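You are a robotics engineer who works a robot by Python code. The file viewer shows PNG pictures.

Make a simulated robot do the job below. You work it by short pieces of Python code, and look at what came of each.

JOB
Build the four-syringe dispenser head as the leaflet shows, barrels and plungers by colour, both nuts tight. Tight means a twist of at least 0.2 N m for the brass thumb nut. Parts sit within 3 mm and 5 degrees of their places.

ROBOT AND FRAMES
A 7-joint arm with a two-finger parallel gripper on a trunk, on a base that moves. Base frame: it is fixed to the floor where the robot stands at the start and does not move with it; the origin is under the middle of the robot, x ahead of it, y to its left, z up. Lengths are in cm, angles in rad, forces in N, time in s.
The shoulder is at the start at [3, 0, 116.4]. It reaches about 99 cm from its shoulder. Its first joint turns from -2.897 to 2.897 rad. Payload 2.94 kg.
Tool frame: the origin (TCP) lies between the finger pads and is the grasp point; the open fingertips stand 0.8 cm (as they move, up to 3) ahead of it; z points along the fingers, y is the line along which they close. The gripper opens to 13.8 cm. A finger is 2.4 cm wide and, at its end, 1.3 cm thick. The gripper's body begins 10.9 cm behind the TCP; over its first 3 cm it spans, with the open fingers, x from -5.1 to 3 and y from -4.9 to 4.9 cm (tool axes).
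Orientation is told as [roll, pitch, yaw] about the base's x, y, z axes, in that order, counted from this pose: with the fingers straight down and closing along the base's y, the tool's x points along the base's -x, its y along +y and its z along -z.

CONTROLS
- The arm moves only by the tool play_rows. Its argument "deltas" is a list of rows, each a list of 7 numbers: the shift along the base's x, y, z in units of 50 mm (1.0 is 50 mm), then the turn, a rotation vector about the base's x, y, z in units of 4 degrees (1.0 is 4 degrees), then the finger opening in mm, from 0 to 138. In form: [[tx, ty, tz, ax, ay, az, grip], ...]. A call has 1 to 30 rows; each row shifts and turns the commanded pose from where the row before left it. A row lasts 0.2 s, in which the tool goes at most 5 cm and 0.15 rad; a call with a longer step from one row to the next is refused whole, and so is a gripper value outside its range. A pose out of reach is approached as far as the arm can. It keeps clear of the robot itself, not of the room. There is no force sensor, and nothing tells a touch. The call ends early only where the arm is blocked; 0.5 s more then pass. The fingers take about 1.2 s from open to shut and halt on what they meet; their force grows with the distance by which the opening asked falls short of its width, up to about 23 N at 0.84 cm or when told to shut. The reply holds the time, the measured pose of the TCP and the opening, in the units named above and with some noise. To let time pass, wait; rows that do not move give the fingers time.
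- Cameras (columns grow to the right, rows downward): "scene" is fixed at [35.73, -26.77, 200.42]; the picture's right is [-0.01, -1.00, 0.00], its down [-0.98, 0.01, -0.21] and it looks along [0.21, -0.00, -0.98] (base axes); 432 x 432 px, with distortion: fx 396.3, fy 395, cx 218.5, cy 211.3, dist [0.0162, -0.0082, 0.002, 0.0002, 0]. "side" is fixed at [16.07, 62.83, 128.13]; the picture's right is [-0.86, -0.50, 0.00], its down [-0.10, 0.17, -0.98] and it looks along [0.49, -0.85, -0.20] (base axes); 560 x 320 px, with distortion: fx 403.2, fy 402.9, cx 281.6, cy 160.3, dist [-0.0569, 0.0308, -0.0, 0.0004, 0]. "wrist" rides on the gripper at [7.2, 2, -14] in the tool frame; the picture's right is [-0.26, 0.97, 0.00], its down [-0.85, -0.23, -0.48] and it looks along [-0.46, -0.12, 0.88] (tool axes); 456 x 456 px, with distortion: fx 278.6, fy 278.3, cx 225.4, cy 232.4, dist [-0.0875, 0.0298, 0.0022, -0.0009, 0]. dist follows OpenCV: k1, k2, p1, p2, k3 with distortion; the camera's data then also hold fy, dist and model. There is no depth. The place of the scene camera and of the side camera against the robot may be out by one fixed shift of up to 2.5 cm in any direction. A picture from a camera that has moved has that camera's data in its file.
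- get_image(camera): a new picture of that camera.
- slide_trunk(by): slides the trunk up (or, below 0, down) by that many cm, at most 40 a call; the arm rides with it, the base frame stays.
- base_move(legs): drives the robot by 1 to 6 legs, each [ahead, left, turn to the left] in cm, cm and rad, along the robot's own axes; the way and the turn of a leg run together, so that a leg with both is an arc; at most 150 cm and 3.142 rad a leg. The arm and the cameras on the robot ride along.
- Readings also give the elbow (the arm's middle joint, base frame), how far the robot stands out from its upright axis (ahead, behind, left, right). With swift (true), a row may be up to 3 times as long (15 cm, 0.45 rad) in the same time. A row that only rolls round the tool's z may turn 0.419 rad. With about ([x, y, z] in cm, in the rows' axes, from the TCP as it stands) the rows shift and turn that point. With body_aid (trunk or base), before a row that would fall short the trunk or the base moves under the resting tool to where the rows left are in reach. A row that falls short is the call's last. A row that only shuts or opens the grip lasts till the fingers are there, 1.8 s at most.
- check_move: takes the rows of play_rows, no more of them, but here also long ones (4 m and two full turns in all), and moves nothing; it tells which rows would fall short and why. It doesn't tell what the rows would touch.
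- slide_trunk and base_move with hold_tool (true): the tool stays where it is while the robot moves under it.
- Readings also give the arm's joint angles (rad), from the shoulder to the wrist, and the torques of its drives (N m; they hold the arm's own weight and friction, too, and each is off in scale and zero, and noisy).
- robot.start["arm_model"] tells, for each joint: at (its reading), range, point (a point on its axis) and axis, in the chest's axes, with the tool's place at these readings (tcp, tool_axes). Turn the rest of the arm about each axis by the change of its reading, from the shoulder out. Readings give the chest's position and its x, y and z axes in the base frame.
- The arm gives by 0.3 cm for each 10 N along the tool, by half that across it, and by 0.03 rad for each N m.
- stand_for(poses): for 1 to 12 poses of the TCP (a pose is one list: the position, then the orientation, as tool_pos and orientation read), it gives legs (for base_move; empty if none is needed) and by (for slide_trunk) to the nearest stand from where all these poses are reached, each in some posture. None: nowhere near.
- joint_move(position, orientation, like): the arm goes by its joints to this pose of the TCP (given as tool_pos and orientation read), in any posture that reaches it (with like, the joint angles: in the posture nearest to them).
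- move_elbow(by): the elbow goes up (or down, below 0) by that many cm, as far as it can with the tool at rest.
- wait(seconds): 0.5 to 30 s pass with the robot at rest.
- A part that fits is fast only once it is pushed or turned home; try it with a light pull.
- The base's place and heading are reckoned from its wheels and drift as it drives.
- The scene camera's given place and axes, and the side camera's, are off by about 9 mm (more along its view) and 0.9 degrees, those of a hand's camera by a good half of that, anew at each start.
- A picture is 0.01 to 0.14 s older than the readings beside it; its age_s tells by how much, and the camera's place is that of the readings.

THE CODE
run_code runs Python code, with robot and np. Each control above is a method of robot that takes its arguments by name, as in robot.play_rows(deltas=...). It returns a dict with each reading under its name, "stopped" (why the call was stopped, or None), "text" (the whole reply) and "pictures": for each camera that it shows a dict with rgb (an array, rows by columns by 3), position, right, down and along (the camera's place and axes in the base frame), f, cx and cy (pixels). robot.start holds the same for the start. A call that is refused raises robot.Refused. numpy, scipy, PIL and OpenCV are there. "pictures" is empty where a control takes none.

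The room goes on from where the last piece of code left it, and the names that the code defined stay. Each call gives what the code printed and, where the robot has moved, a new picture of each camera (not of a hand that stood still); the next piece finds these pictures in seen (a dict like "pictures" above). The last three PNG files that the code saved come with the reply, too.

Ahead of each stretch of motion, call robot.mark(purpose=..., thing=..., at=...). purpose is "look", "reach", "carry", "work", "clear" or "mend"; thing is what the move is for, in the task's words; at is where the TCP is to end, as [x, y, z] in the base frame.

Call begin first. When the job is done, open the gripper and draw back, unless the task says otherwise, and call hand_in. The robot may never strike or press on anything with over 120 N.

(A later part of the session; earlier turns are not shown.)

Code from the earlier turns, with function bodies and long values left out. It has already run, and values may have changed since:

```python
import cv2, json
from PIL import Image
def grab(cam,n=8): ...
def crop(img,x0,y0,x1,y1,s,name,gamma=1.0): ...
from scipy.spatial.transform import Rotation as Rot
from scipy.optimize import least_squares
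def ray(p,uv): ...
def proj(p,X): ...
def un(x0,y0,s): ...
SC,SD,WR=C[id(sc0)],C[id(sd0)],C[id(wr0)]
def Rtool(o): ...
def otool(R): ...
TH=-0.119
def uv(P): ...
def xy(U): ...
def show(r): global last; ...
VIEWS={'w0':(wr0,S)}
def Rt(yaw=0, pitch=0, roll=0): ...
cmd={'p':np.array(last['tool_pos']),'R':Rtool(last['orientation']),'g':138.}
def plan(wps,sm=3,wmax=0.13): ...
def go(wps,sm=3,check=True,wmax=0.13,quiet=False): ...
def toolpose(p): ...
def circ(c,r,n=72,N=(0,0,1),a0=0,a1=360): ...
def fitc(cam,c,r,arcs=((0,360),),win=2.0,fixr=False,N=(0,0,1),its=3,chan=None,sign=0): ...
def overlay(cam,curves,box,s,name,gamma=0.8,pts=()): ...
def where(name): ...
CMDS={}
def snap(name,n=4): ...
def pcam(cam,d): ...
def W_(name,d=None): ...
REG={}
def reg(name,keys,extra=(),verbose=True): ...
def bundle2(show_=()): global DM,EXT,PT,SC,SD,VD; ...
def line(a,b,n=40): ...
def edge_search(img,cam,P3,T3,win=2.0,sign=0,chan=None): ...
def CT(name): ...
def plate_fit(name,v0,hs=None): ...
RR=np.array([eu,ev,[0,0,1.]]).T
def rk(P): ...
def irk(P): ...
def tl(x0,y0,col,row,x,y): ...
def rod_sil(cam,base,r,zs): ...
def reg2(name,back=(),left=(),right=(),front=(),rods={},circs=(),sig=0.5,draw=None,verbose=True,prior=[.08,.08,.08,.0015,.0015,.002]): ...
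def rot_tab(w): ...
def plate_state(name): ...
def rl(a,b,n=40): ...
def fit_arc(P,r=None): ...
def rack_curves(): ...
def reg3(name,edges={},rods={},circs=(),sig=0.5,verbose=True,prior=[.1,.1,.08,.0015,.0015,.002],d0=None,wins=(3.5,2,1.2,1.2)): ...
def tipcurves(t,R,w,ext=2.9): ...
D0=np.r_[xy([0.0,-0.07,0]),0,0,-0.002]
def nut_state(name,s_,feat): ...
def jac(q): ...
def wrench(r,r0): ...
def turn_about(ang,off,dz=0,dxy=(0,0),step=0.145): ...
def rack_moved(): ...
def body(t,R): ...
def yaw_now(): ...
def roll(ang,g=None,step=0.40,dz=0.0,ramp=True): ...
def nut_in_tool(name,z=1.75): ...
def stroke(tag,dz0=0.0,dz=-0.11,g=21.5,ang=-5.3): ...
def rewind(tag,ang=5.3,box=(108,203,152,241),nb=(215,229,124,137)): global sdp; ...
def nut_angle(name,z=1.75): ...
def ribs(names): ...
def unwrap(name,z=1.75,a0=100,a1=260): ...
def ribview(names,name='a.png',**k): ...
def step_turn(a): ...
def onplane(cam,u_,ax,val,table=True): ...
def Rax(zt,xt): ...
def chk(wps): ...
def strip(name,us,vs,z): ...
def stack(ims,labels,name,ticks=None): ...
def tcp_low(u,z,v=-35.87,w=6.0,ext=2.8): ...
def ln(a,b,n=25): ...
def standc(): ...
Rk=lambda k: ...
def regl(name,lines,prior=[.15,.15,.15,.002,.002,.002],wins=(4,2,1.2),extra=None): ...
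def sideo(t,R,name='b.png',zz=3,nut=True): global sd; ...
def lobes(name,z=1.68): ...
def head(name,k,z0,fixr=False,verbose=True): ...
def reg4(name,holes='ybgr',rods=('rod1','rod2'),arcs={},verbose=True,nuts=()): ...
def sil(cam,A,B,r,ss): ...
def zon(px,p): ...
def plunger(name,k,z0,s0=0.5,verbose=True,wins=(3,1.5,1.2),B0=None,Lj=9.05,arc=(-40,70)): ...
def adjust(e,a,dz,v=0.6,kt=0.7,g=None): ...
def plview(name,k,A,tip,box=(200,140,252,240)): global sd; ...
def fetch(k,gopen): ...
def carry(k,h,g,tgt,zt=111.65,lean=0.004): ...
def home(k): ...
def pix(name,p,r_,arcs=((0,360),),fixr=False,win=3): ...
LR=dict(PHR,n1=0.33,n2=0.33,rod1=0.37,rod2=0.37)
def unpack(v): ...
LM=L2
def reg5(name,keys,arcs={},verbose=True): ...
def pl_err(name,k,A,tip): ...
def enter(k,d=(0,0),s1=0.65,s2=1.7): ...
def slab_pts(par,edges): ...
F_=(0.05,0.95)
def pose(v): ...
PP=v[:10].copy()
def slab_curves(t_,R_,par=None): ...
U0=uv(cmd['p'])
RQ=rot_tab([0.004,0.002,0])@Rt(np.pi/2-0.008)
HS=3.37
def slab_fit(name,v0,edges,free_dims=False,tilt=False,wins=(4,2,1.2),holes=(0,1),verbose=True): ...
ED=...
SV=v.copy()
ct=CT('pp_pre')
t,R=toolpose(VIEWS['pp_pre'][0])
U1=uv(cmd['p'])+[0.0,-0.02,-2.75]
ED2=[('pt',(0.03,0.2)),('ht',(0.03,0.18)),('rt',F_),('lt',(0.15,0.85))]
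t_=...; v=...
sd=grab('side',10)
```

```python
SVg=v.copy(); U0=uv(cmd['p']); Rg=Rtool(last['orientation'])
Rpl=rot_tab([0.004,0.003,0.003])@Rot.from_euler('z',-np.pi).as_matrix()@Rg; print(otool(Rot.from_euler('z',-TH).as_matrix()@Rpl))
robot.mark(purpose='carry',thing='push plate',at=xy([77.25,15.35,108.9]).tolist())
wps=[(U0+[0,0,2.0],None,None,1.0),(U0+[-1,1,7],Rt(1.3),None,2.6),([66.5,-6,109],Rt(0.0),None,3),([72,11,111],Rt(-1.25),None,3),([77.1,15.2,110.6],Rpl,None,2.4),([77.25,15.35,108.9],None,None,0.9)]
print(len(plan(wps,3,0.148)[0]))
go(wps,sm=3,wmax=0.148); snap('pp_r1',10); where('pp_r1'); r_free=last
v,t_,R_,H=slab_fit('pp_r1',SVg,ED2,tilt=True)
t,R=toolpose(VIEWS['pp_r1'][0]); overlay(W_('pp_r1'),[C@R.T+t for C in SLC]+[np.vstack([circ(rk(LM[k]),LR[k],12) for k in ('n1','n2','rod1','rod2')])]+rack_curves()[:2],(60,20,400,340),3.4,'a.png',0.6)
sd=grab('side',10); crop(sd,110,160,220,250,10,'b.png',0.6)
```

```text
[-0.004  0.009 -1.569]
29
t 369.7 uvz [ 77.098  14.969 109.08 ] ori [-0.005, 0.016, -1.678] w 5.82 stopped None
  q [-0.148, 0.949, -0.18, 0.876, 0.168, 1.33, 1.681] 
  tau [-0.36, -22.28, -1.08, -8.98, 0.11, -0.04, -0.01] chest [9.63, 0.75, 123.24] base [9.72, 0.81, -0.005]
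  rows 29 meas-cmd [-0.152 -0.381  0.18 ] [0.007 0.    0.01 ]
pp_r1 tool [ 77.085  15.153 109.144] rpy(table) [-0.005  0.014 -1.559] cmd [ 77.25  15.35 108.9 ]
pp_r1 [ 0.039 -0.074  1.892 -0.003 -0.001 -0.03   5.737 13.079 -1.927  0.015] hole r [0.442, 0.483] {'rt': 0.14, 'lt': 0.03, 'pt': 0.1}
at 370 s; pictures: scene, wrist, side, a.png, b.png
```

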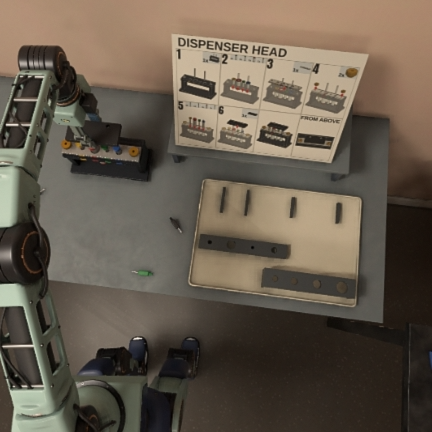

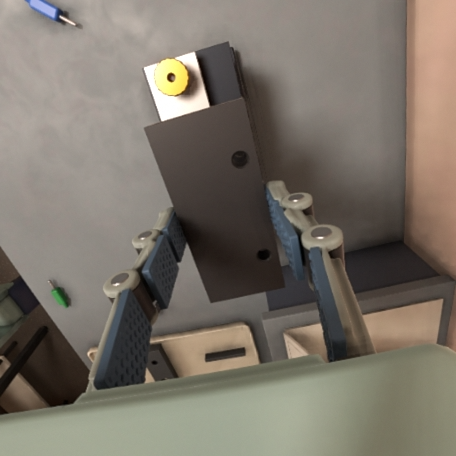

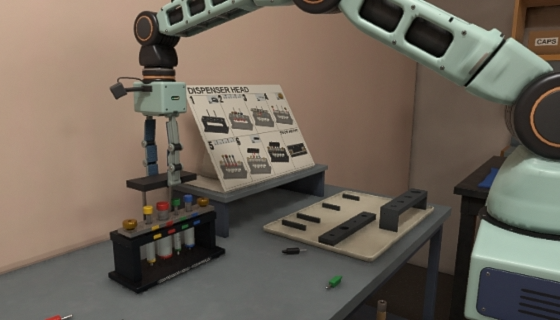

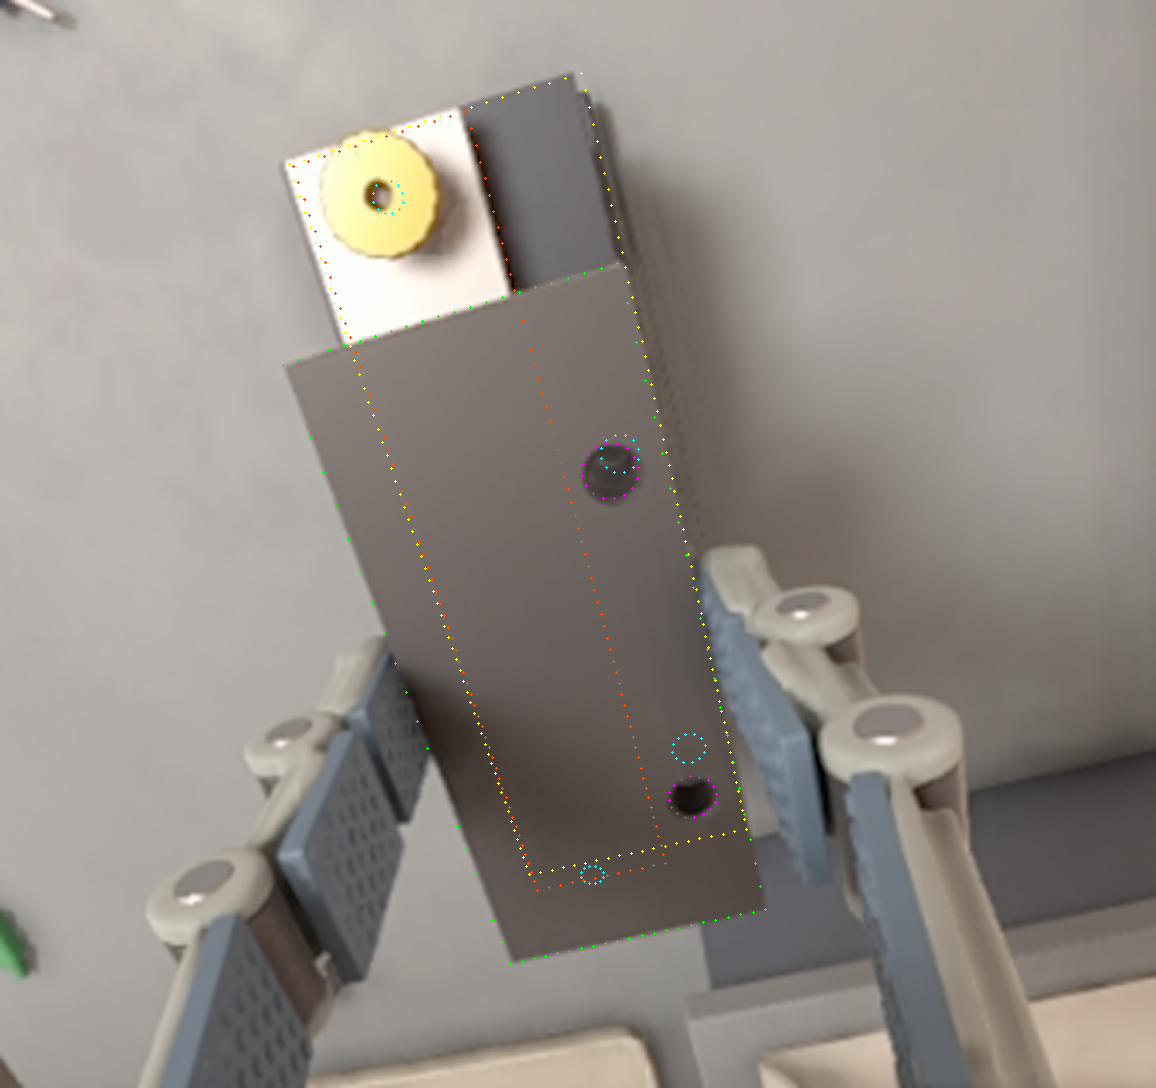

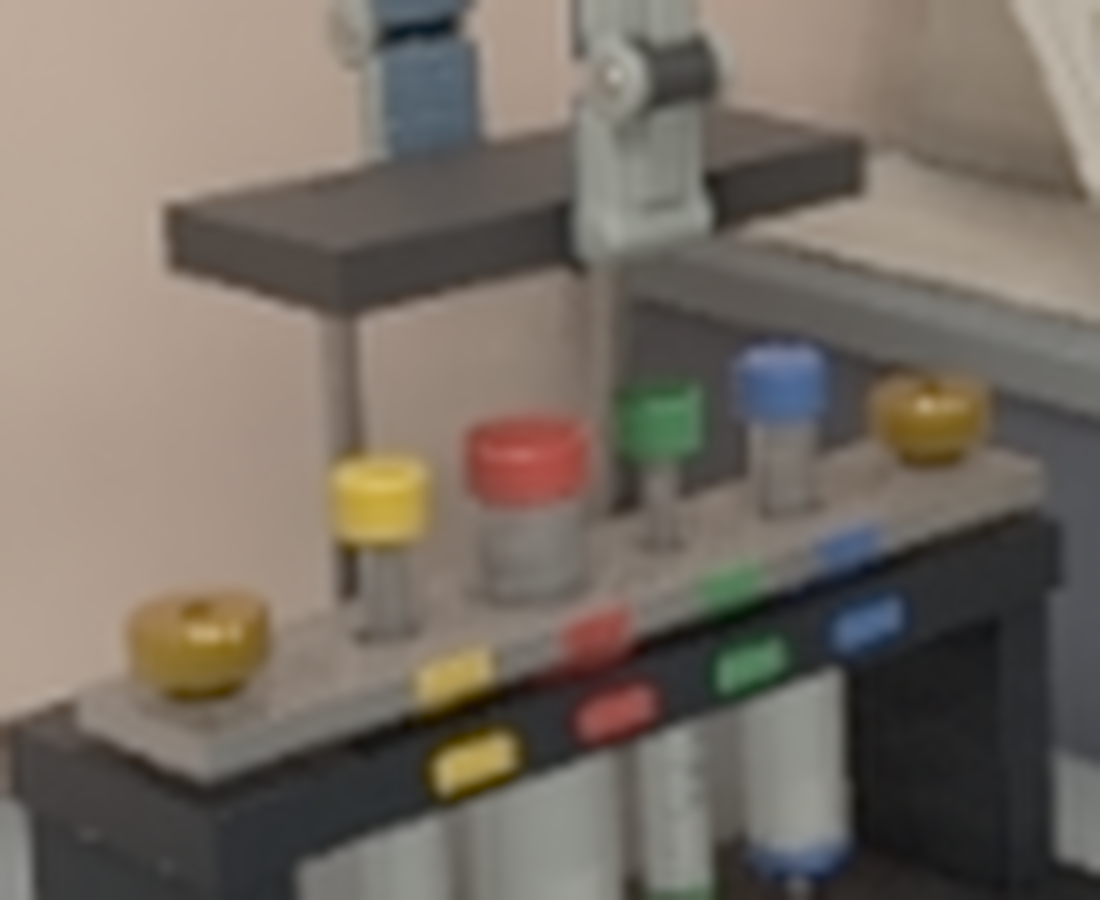

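```python
ED3=[('pt',(0.03,0.2)),('pt',(0.72,0.97)),('rt',F_),('lt',(0.15,0.85))]
for nm in ('pp_grip','pp_r1'): v,t_,R_,H=slab_fit(nm,SVg,ED3,tilt=True,holes=(0,))
c=W_('pp_r1'); im=c['f32'][135:280,215:285]; lo,hi=15,110
Image.fromarray(np.clip((cv2.resize(im,None,fx=8,fy=8,interpolation=cv2.INTER_CUBIC)-lo)/(hi-lo)*255,0,255).astype(np.uint8)).save('a.png')
def reg6(name,verbose=True,d0=None):
    c0=W_(name); dp=D0+np.r_[xy([0.07,-0.02,0.02]),0,0,0]; d=dp.copy(); pr=[.15,.15,.1,.0015,.0015,.003]
    LN=[([-2.08,7.0,1.33],[-2.08,10.2,1.33],+1),([2.08,6.6,1.33],[2.08,10.2,1.33],-1),([2.6,10.74,0],[4.5,10.74,0],0),([4.797,8,0],[4.797,10.4,0],0),([-1.8,10.48,1.33],[-1.1,10.48,1.33],0),([1.2,10.48,1.33],[1.9,10.48,1.33],0)]
    P=np.vstack([rk(np.linspace(a,b,8)) for a,b,_ in LN]); T=np.vstack([[RR@((np.array(b)-a)/np.linalg.norm(np.array(b)-a))]*8 for a,b,_ in LN]); G=np.repeat(np.arange(len(LN)),8); wt=np.array([0.6,0.6,0.8,1.2,1.5,1.5])[G]
    for w_ in (4,2,1.3):
        c=pcam(c0,d); E_,n,ok=edge_search(c0['f32'],c,P,T,win=w_); h,rr,e,_=fitc(c,rk(LM['n1']),1.27,win=w_); q=proj(c,h)[0]
        s=least_squares(lambda d:np.r_[(np.sum((proj(pcam(c0,d),P)-E_)*n,1)/wt)[ok],(proj(pcam(c0,d),rk(LM['n1']))[0]-q)/0.25,(d-dp)/pr],d); d=s.x
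    t,R=toolpose(VIEWS[name][0]); t2=t+d[:3]; R2=Rot.from_rotvec(d[3:]).as_matrix()@R; c=pcam(c0,d); REG[name]=(c,t2,R2); rs=s.fun[:ok.sum()]*wt[ok]
    if verbose: print(name,'reg',uv(d[:3]),d[3:].round(4),'true',uv(t2),'true-cmd',uv(t2-CMDS[name][0]),'rpy',otool(Rot.from_euler('z',-TH).as_matrix()@R2).round(4),'\n   ',[round(float(np.median(rs[G[ok]==g])),2) for g in range(len(LN)) if (G[ok]==g).any()],'nut',round(rr,3),(s.fun[ok.sum():ok.sum()+2]*.25).round(2))
    globals()['LASTP']=P; return REG[name]
c,t2,R2=reg6('pp_r1')
v,t_,R_,H=slab_fit('pp_grip',SVg,ED2); HB=H+[0,0,1.2]; print('holes in tool',H)
def pp_err(name):
    c,t2,R2=REG[name]; e=[irk(t2+R2@HB[1])-LM['rod1'],irk(t2+R2@HB[0])-LM['rod2']]; print('hole bottoms vs rod tips',e[0],e[1]); return np.array(e)
E=pp_err('pp_r1')
sd=dict(SD,f32=grab('side',12)['f32'])
def pp_side(t2,R2,name='b.png'):
    P,_,_=slab_pts((v[6]-.06,v[7]-.06,1.2),[(a+b,(0,1)) for a in 'hplr' for b in 'tb']); overlay(sd,[(P@R_.T+t_)@R2.T+t2,np.vstack([circ(rk(LM[k]+[0,0,-z_]),0.37,10) for k in ('rod1','rod2') for z_ in (0,2)])],(118,160,205,215),14,name,0.6)
pp_side(t2,R2); overlay(c,[LASTP,circ(rk(LM['n1']),1.27,30),circ(rk(LM['rod1']),0.33,20),circ(t2+R2@H[1],0.5,24),circ(t2+R2@HB[1],0.45,24)],(135,35,265,180),8,'c.png',0.6)
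```

```text
pp_grip [-0.002 -0.044  1.829 -0.002 -0.014 -0.015  5.737 13.078 -1.927  0.015] hole r [0.502] {'rt': 0.09, 'lt': 0.11, 'pt': 0.1}
pp_r1 [ 0.039 -0.088  1.956 -0.009 -0.015 -0.041  5.737 13.078 -1.927  0.015] hole r [0.443] {'rt': 0.2, 'lt': 0.07, 'pt': 0.1}
pp_r1 reg [ 0.164 -0.088 -0.075] [-0.     0.    -0.001] true [ 77.249  15.064 109.069] true-cmd [-0.001 -0.286  0.169] rpy [-0.006  0.013 -1.56 ] 
    [0.11, 0.32, 0.2, -0.15, -0.91, -0.56] nut 1.249 [ 0.52 -0.32]
pp_grip [ 0.006 -0.017  1.751  0.003  0.    -0.004  5.737 13.078 -1.927  0.014] hole r [0.501, 0.489] {'rt': 0.2, 'ht': 0.01, 'lt': 0.09, 'pt': 0.08}
holes in tool [[-3.383  1.9    1.738]
 [ 3.356  1.92   1.765]]
hole bottoms vs rod tips [0.017 0.067 1.133] [0.054 0.049 1.064]
at 370 s; pictures: a.png, b.png, c.png
```

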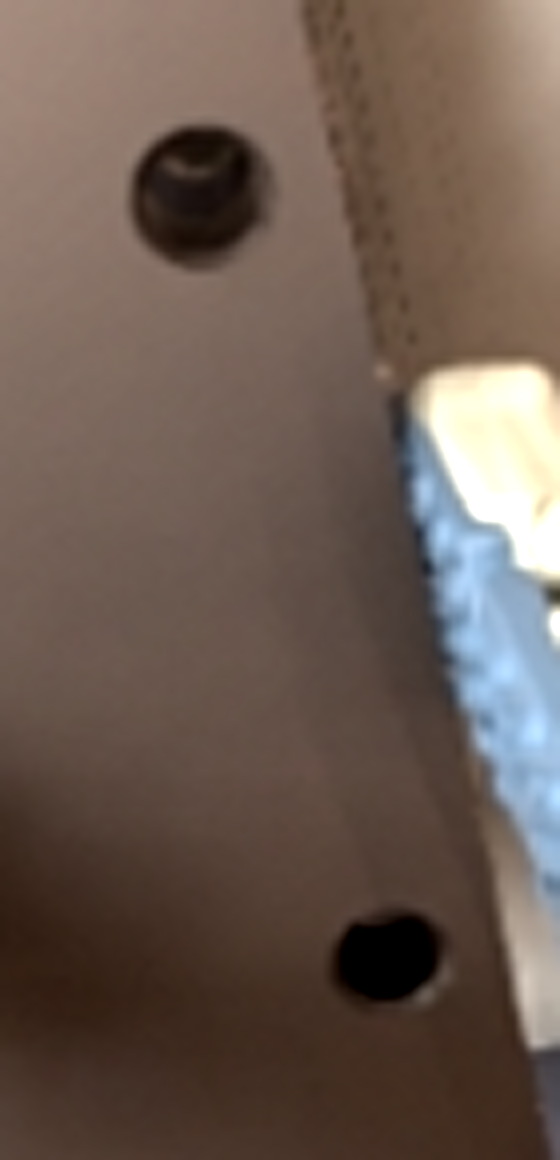

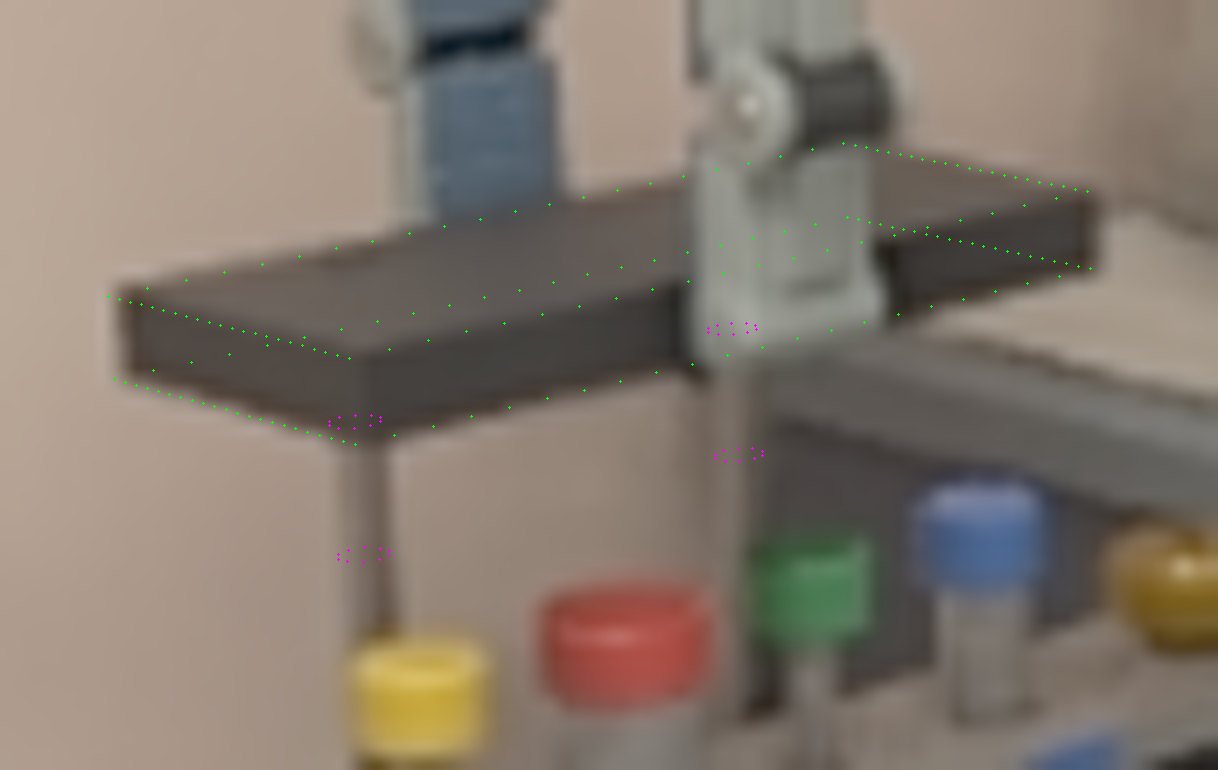

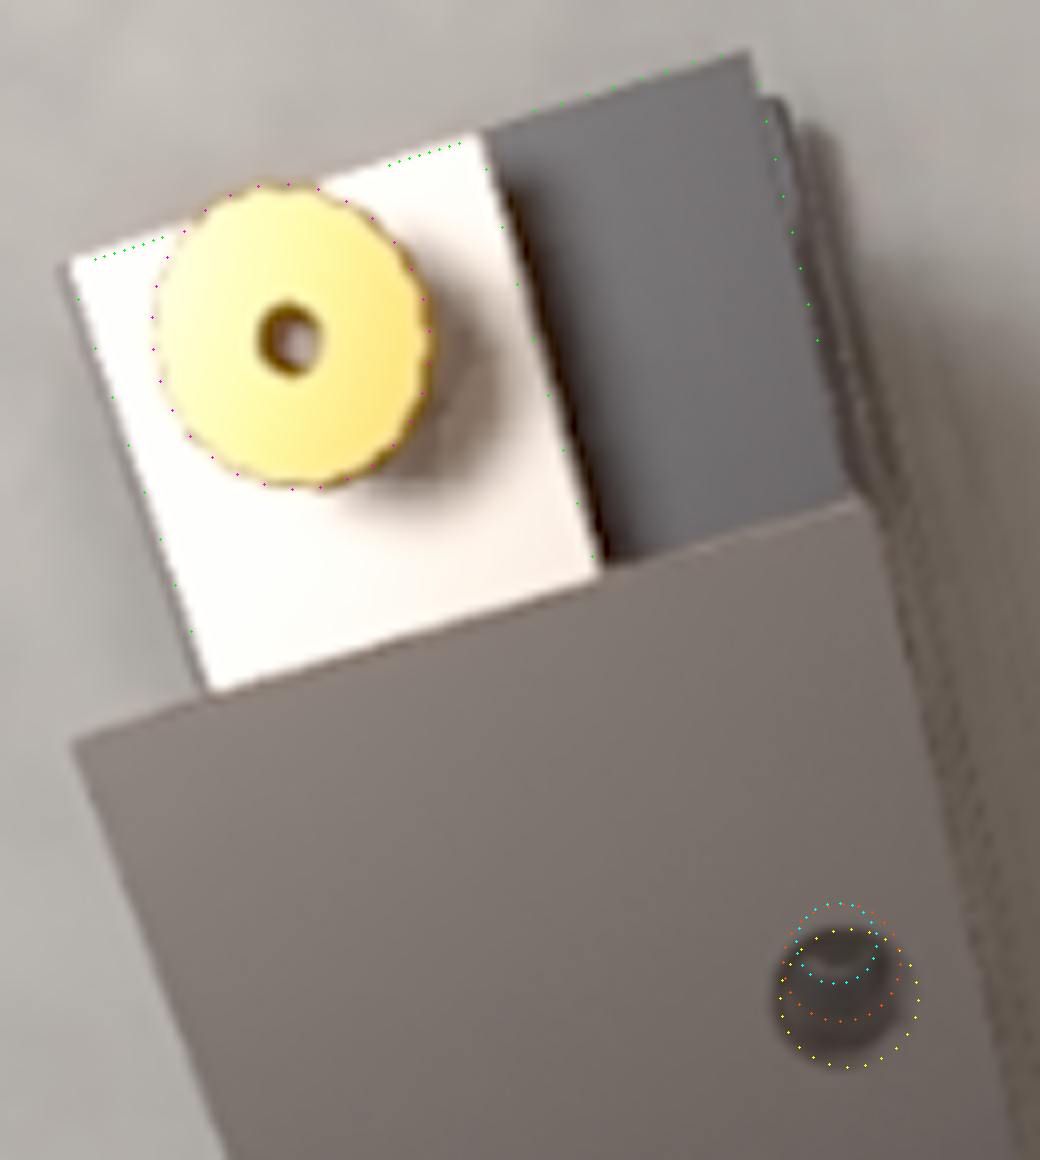

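```python
U1=uv(cmd['p'])+[-0.025,-0.025,-0.85]
robot.mark(purpose='carry',thing='push plate',at=xy(U1).tolist())
go([(U1,rot_tab([-0.007,-0.004,-0.006])@cmd['R'],None,0.35)],sm=2); snap('pp_r2',12); print(wrench(last,r_free)); r_free=last
def pp_look(name):
    global sd
    c,t2,R2=reg6(name); E=pp_err(name); sd=dict(SD,f32=grab('side',12)['f32']); pp_side(t2,R2)
    x0,y0,x1,y1=222,140,258,176; im=c['f32'][y0:y1,x0:x1]; cc=dict(c,f32=np.clip((c['f32']-15)/(100-15)*255,0,255))
    overlay(cc,[circ(rk(LM['rod1']),0.33,20),circ(t2+R2@H[1],0.51,24)],(x0,y0,x1,y1),20,'a.png',1.0); return E
H[1]+=np.array([0.02,-0.035,0]); HB=H+[0,0,1.2]
E=pp_look('pp_r2')
```

```text
t 371.0 uvz [ 76.921  14.938 108.27 ] ori [-0.005, 0.006, -1.689] w 5.82 stopped None
  q [-0.155, 0.955, -0.185, 0.894, 0.164, 1.309, 1.691] 
  tau [-0.02, -23.46, -1.32, -8.48, 0.09, -0.05, 0.0] chest [9.64, 0.74, 123.24] base [9.72, 0.8, -0.005]
  rows 4 meas-cmd [-0.304 -0.387  0.22 ] [0.005 0.004 0.005]
(array([-0.1, -0.4,  0.7]), array([ 0.049, -0.017, -0.014]))
pp_r2 reg [ 0.144 -0.092 -0.067] [-0.     0.    -0.001] true [ 77.202  15.06  108.175] true-cmd [-0.023 -0.265  0.125] rpy [-0.006  0.005 -1.569] 
    [0.15, 0.35, 0.24, -0.36, -1.02, -0.71] nut 1.246 [ 0.48 -0.35]
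hole bottoms vs rod tips [-0.033  0.041  0.212] [-0.025  0.003  0.198]
at 371 s; pictures: scene, wrist, side, b.png, a.png
```

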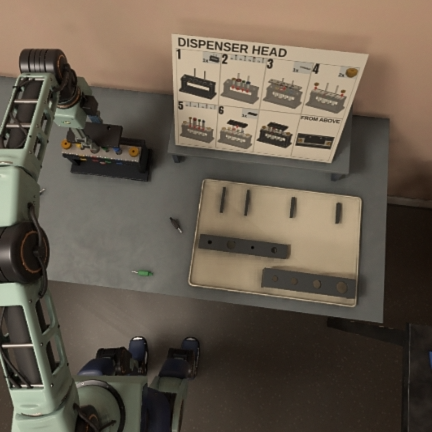

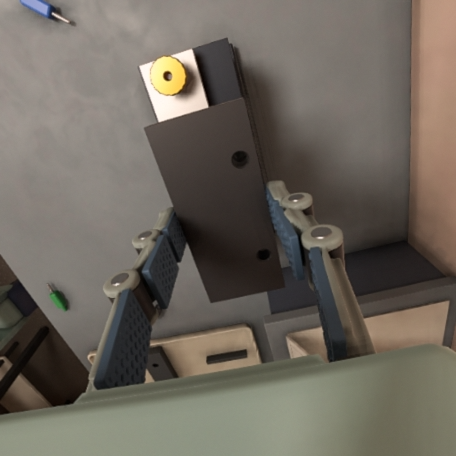

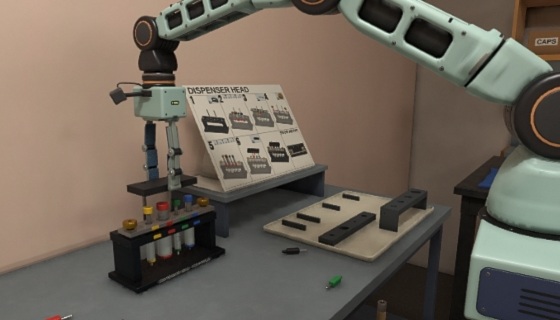

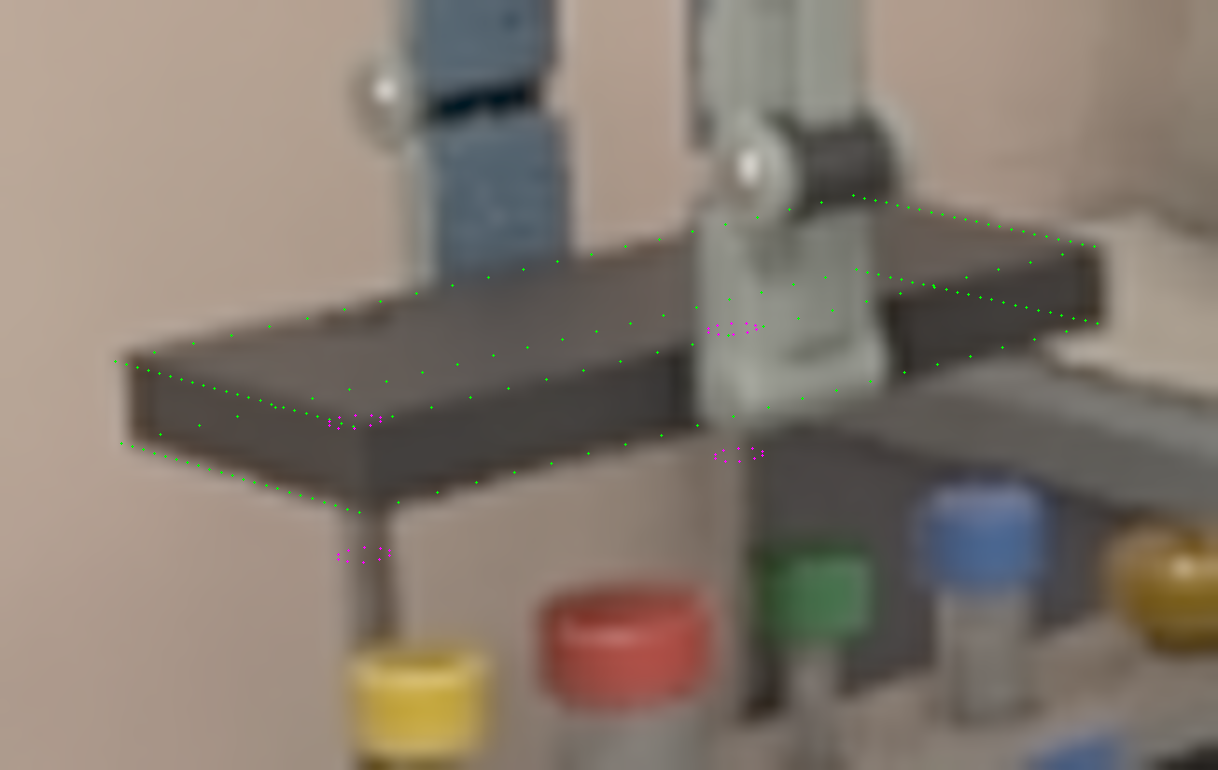

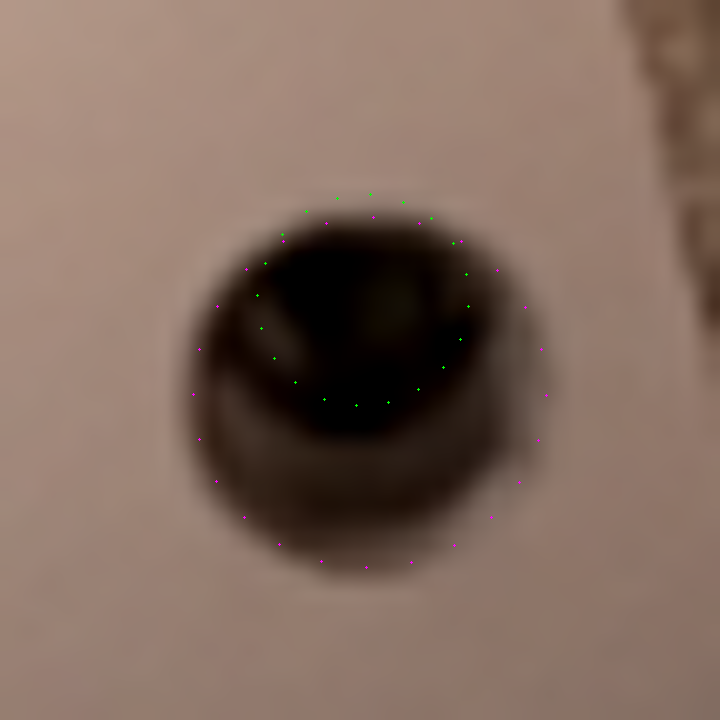

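```python
U1=uv(cmd['p'])+[0.015,-0.01,0]
robot.mark(purpose='carry',thing='push plate: onto the guide rods',at=xy(U1+[0,0,-2.8]).tolist())
for dz,vv in ((-0.65,0.22),(-1.6,0.32)):
    go([(U1+[0,0,dz],None,None,vv)],sm=1,quiet=True); F,M=wrench(last,r_free); print(round(cmd['p'][2],2),last['tool_pos'][2],F,M)
    if F[2]<-3: break
snap('pp_r3',8); E=pp_look('pp_r3'); crop(W_('pp_r3'),120,60,320,320,4.4,'c.png',0.55)
```

```text
107.4 107.7 [-2.3 -0.8 -0.4] [ 0.065  0.037 -0.063]
106.45 106.56 [-4.  -2.5 -0.1] [-0.005  0.022 -0.13 ]
pp_r3 reg [ 0.123 -0.063 -0.09 ] [-0.     0.001 -0.001] true [ 77.209  15.062 106.645] true-cmd [-0.031 -0.253  0.195] rpy [-0.001  0.008 -1.566] 
    [0.19, 0.33, 0.2, -0.04, -1.11, -0.7] nut 1.248 [ 0.55 -0.41]
hole bottoms vs rod tips [-0.023  0.055 -1.302] [ 0.005  0.017 -1.333]
at 373 s; pictures: scene, wrist, side, b.png, a.png, c.png
```

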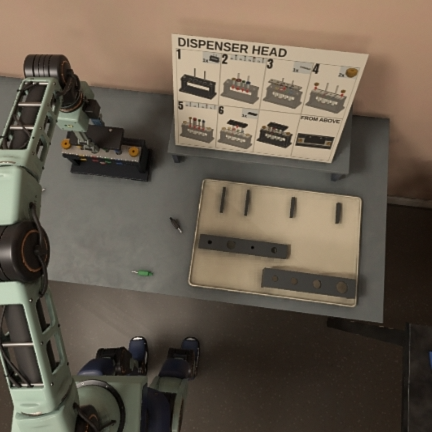

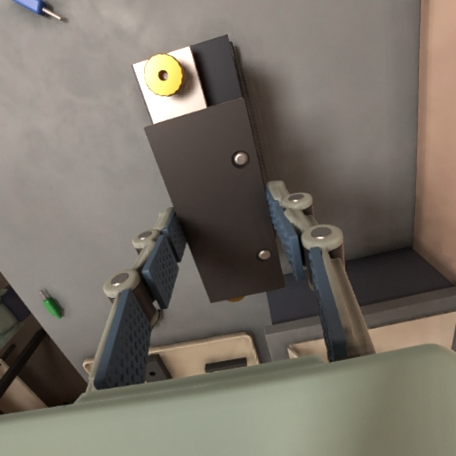

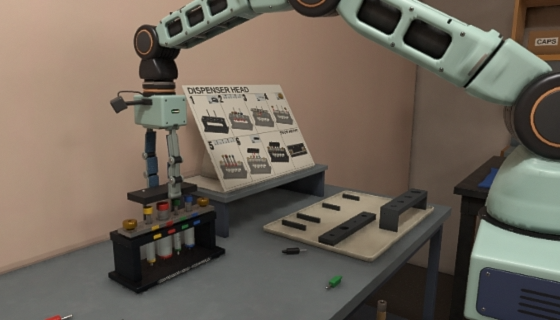

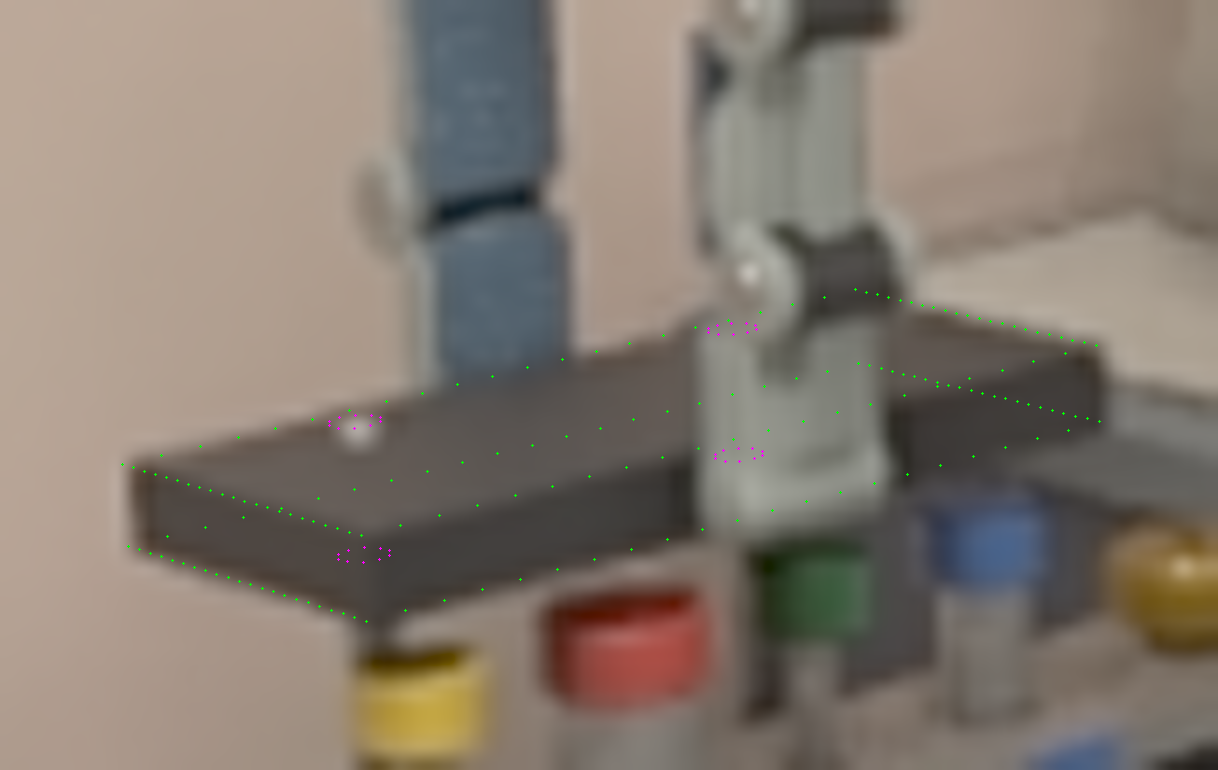

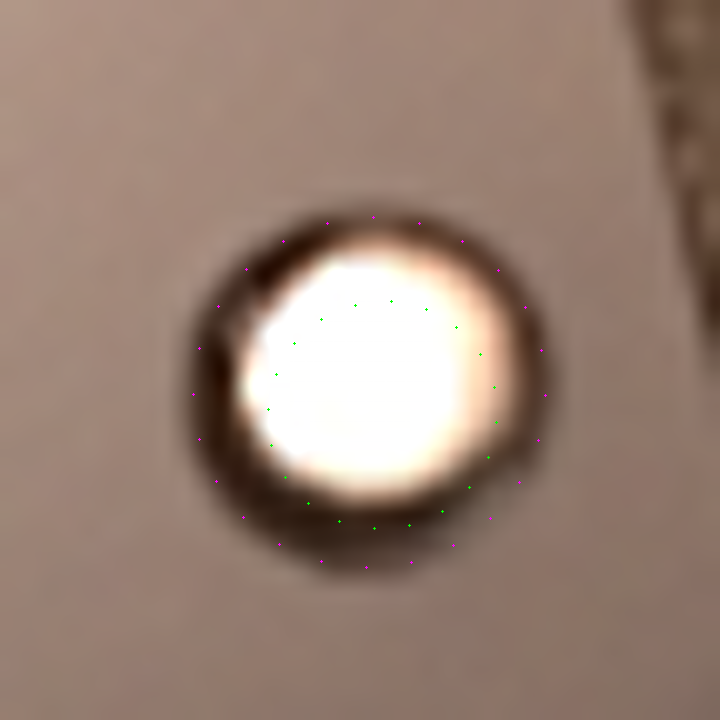

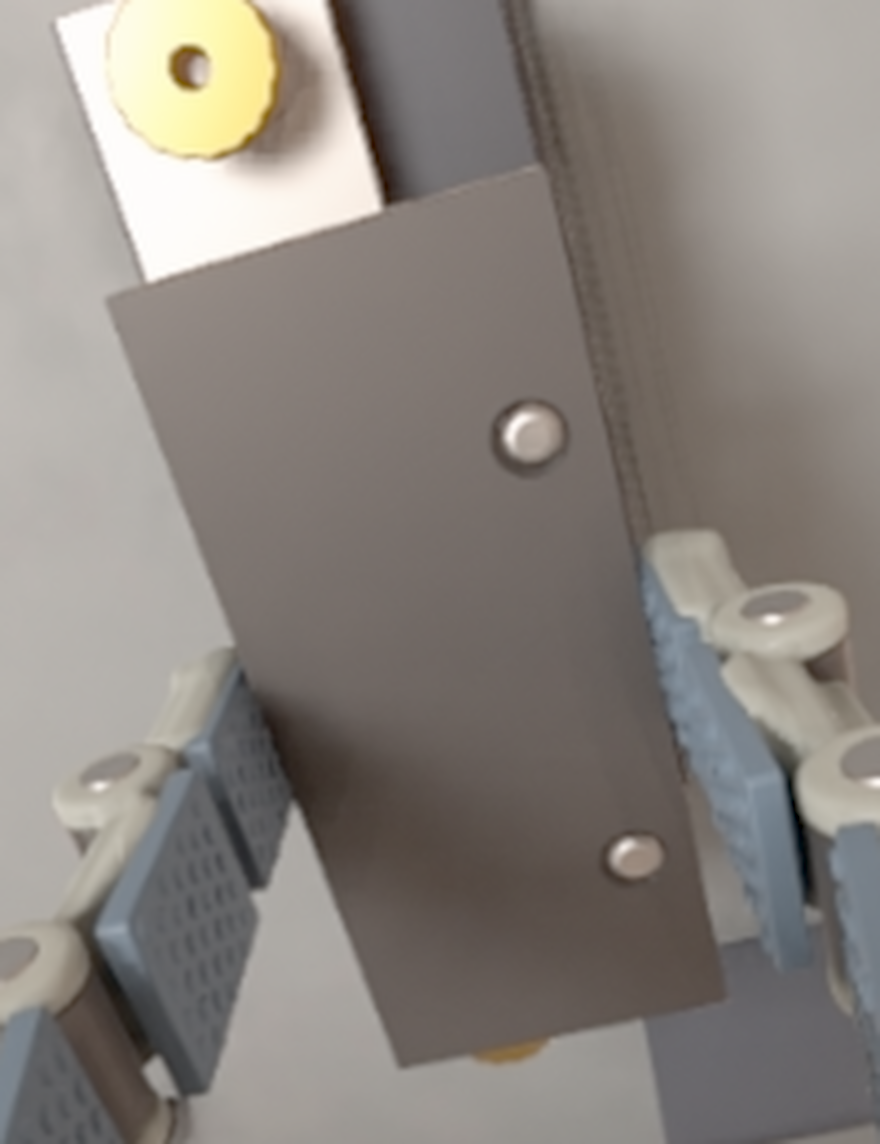

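```python
U1=uv(cmd['p'])+[0.09,0.05,0]
robot.mark(purpose='work',thing='push plate: down onto the plunger heads',at=xy([U1[0],U1[1],105.1]).tolist())
for z,vv in ((105.35,0.38),(104.7,0.25)):
    go([([U1[0],U1[1],z],None,None,vv)],sm=1,quiet=True); F,M=wrench(last,r_free); print(round(cmd['p'][2],2),last['tool_pos'][2],F,M)
    if F[2]<-4: break
snap('pp_r4',8); E=pp_look('pp_r4'); crop(W_('pp_r4'),120,60,320,320,4.4,'a.png',0.55); crop(sd,110,160,220,250,10,'c.png',0.6)
```

```text
105.35 105.66 [-1.1 -0.1 -1.1] [-0.135 -0.017 -0.071]
104.7 105.64 [  0.1  -0.1 -13.2] [ 0.045  0.017 -0.013]
pp_r4 reg [-0.045  0.034 -0.083] [-0.     0.001 -0.   ] true [ 77.281  15.076 105.651] true-cmd [-0.049 -0.289  0.951] rpy [-0.004  0.003 -1.567] 
    [0.18, 0.29, 0.29, 0.09, -0.93, -0.72] nut 1.249 [ 0.55 -0.38]
hole bottoms vs rod tips [ 0.046  0.053 -2.316] [ 0.066  0.016 -2.315]
at 374 s; pictures: scene, wrist, side, b.png, a.png, c.png
```

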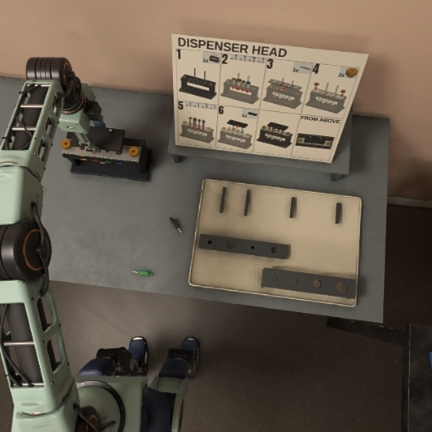

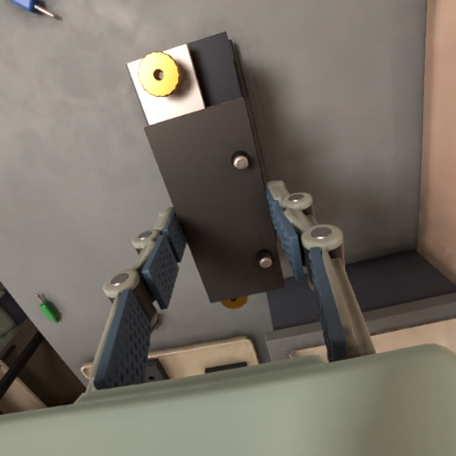

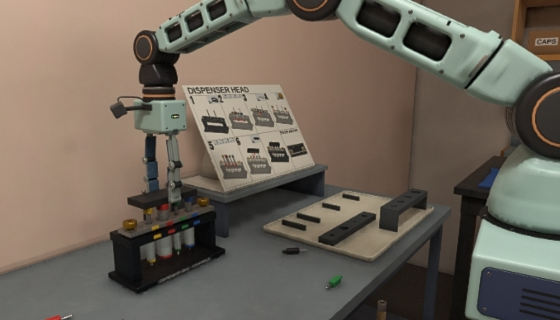

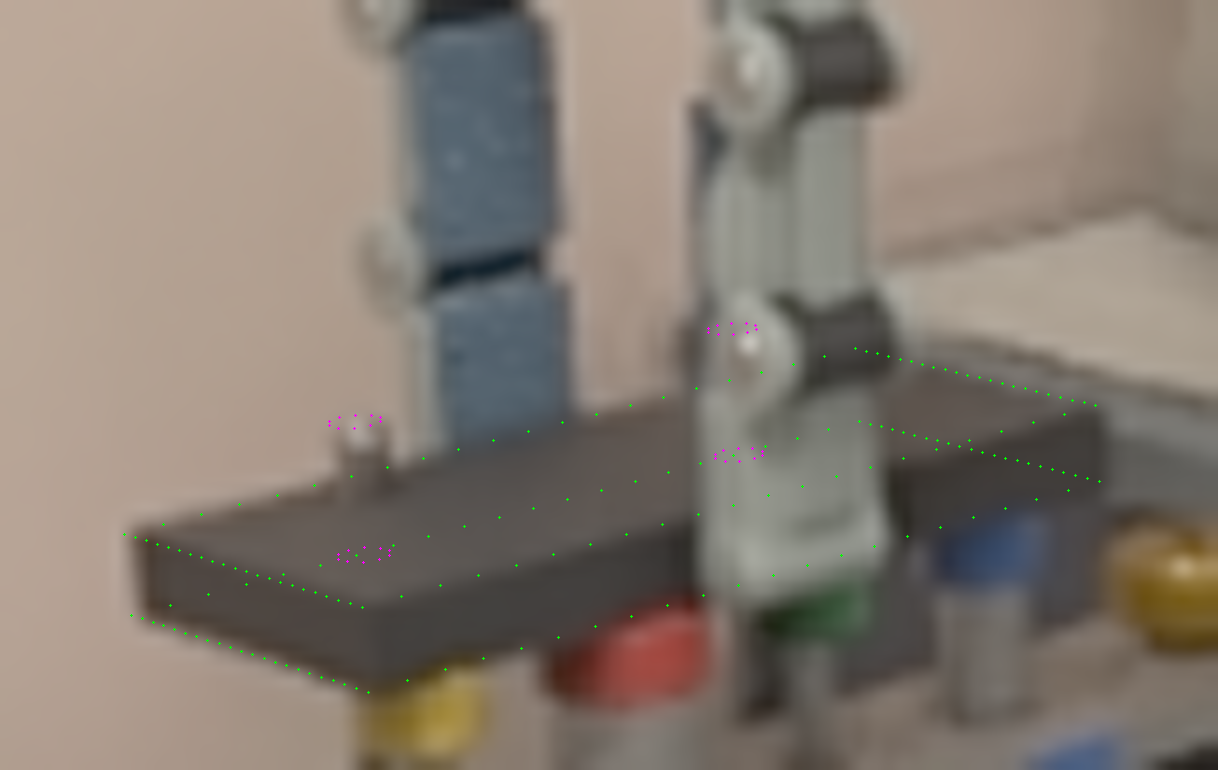

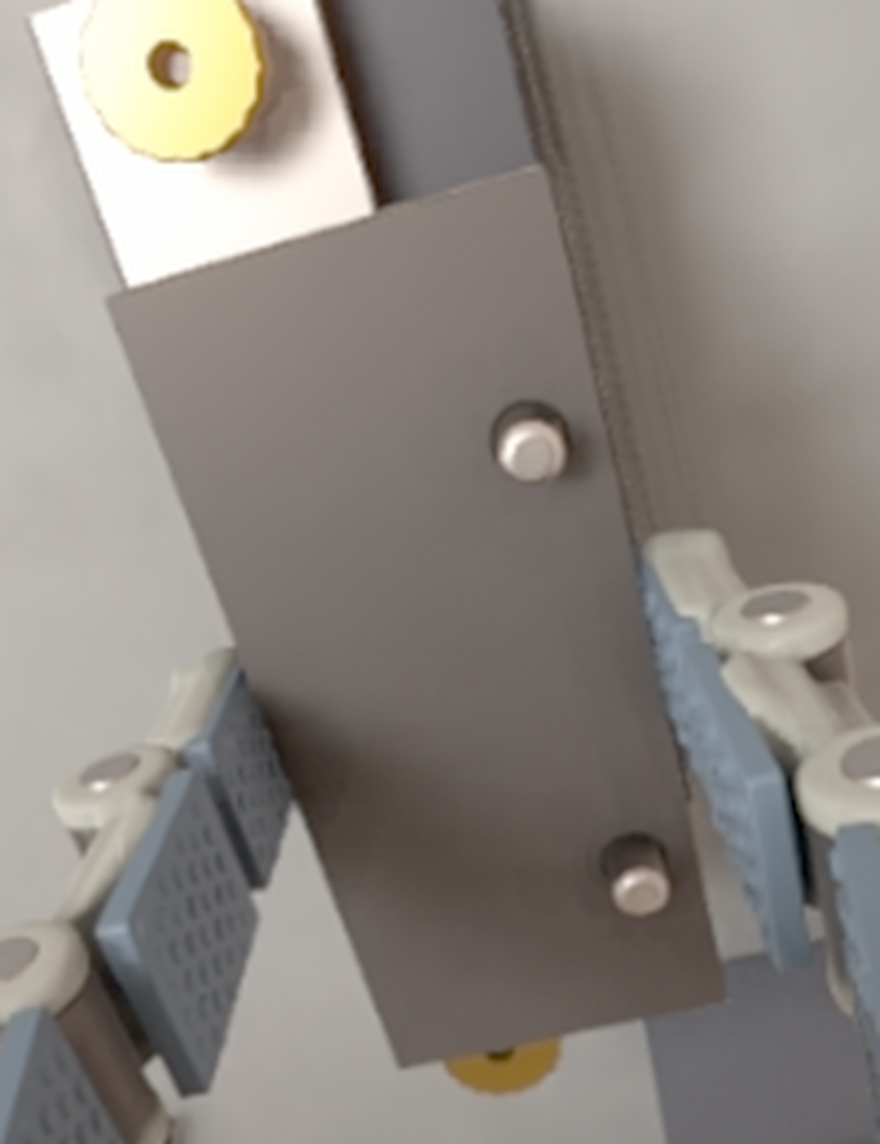

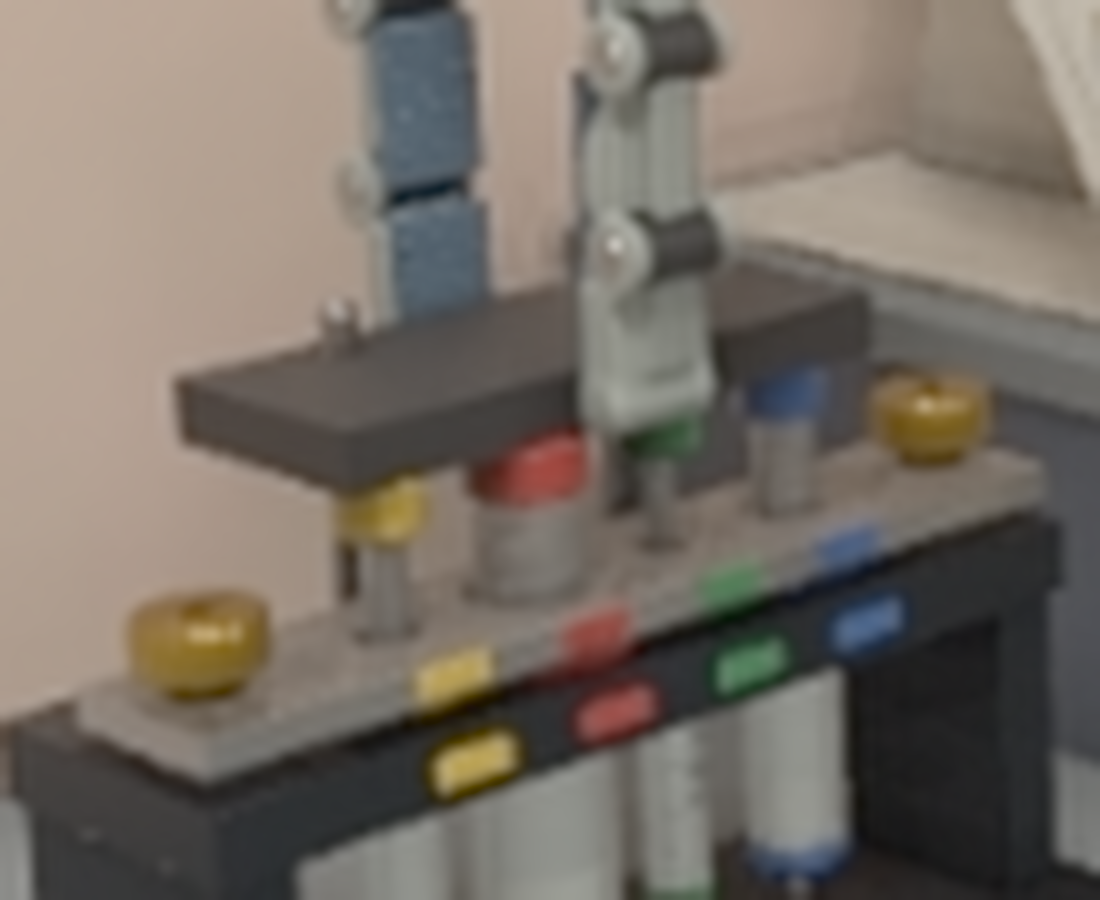

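```python
f_=un(120,170,10)
for k,px in (('y',(279,373)),('r',(425,337)),('g',(558,296)),('b',(680,261))): print(k,'head top, side view',round(zon(f_(*px),rk(LM[k]))[0]-97.933,2))
for k,px in (('y',(371,911)),): print('plate hole',zon(un(115,140,11)(*px),rk(LM[k]))[0]-97.933)
print('rod tip',zon(f_(237,203),rk(LM['rod1']))[0]-97.933)
# triangulate the heads in the wrist views that saw them standing free
for nm,keys in (('pg_r1','b n1 n2 rod2'),('pg_r3','b n1 n2 rod2'),('pg_r6','b n1 n2 rod2')):
    c,t2,R2=reg5(nm,keys,verbose=False)
    for k in 'yr':
        if k=='r' and nm!='pg_r6': continue
        out=[]
        for z_ in (4.45,4.75):
            h,rr,e,_=fitc(c,rk([0,LM[k][1],z_]),0.88 if k=='y' else 1.24,win=3,arcs=((30,150),(235,305))); out.append((irk(h)-LM[k]).round(2).tolist()[:2]+[round(float(rr),2)])
        print(nm,k,'offset from its hole if top at 4.45 / 4.75',out)
c,t2,R2=REG['pp_r4']; sd=dict(SD,f32=grab('side',20)['f32'])
overlay(sd,[np.vstack([circ(rk([0,LM[k][1],z_]),0.9 if k!='r' else 1.25,20) for k in 'yrgb']) for z_ in (4.6,3.4)],(135,190,200,222),19,'b.png',0.5)
crop(sd,135,190,200,222,19,'a.png',0.5)
```

```text
y head top, side view 4.59
r head top, side view 4.49
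g head top, side view 4.55
b head top, side view 4.57
plate hole 1.4189242154703692
rod tip 7.018448146124072
pg_r1 y offset from its hole if top at 4.45 / 4.75 [[0.04, 0.11, 0.88], [0.04, -0.07, 0.87]]
pg_r3 y offset from its hole if top at 4.45 / 4.75 [[0.03, 0.1, 0.89], [0.02, -0.1, 0.87]]
pg_r6 y offset from its hole if top at 4.45 / 4.75 [[0.05, 0.16, 0.89], [0.05, -0.12, 0.87]]
pg_r6 r offset from its hole if top at 4.45 / 4.75 [[0.02, 0.13, 1.21], [0.01, -0.08, 1.18]]
at 374 s; pictures: b.png, a.png
```

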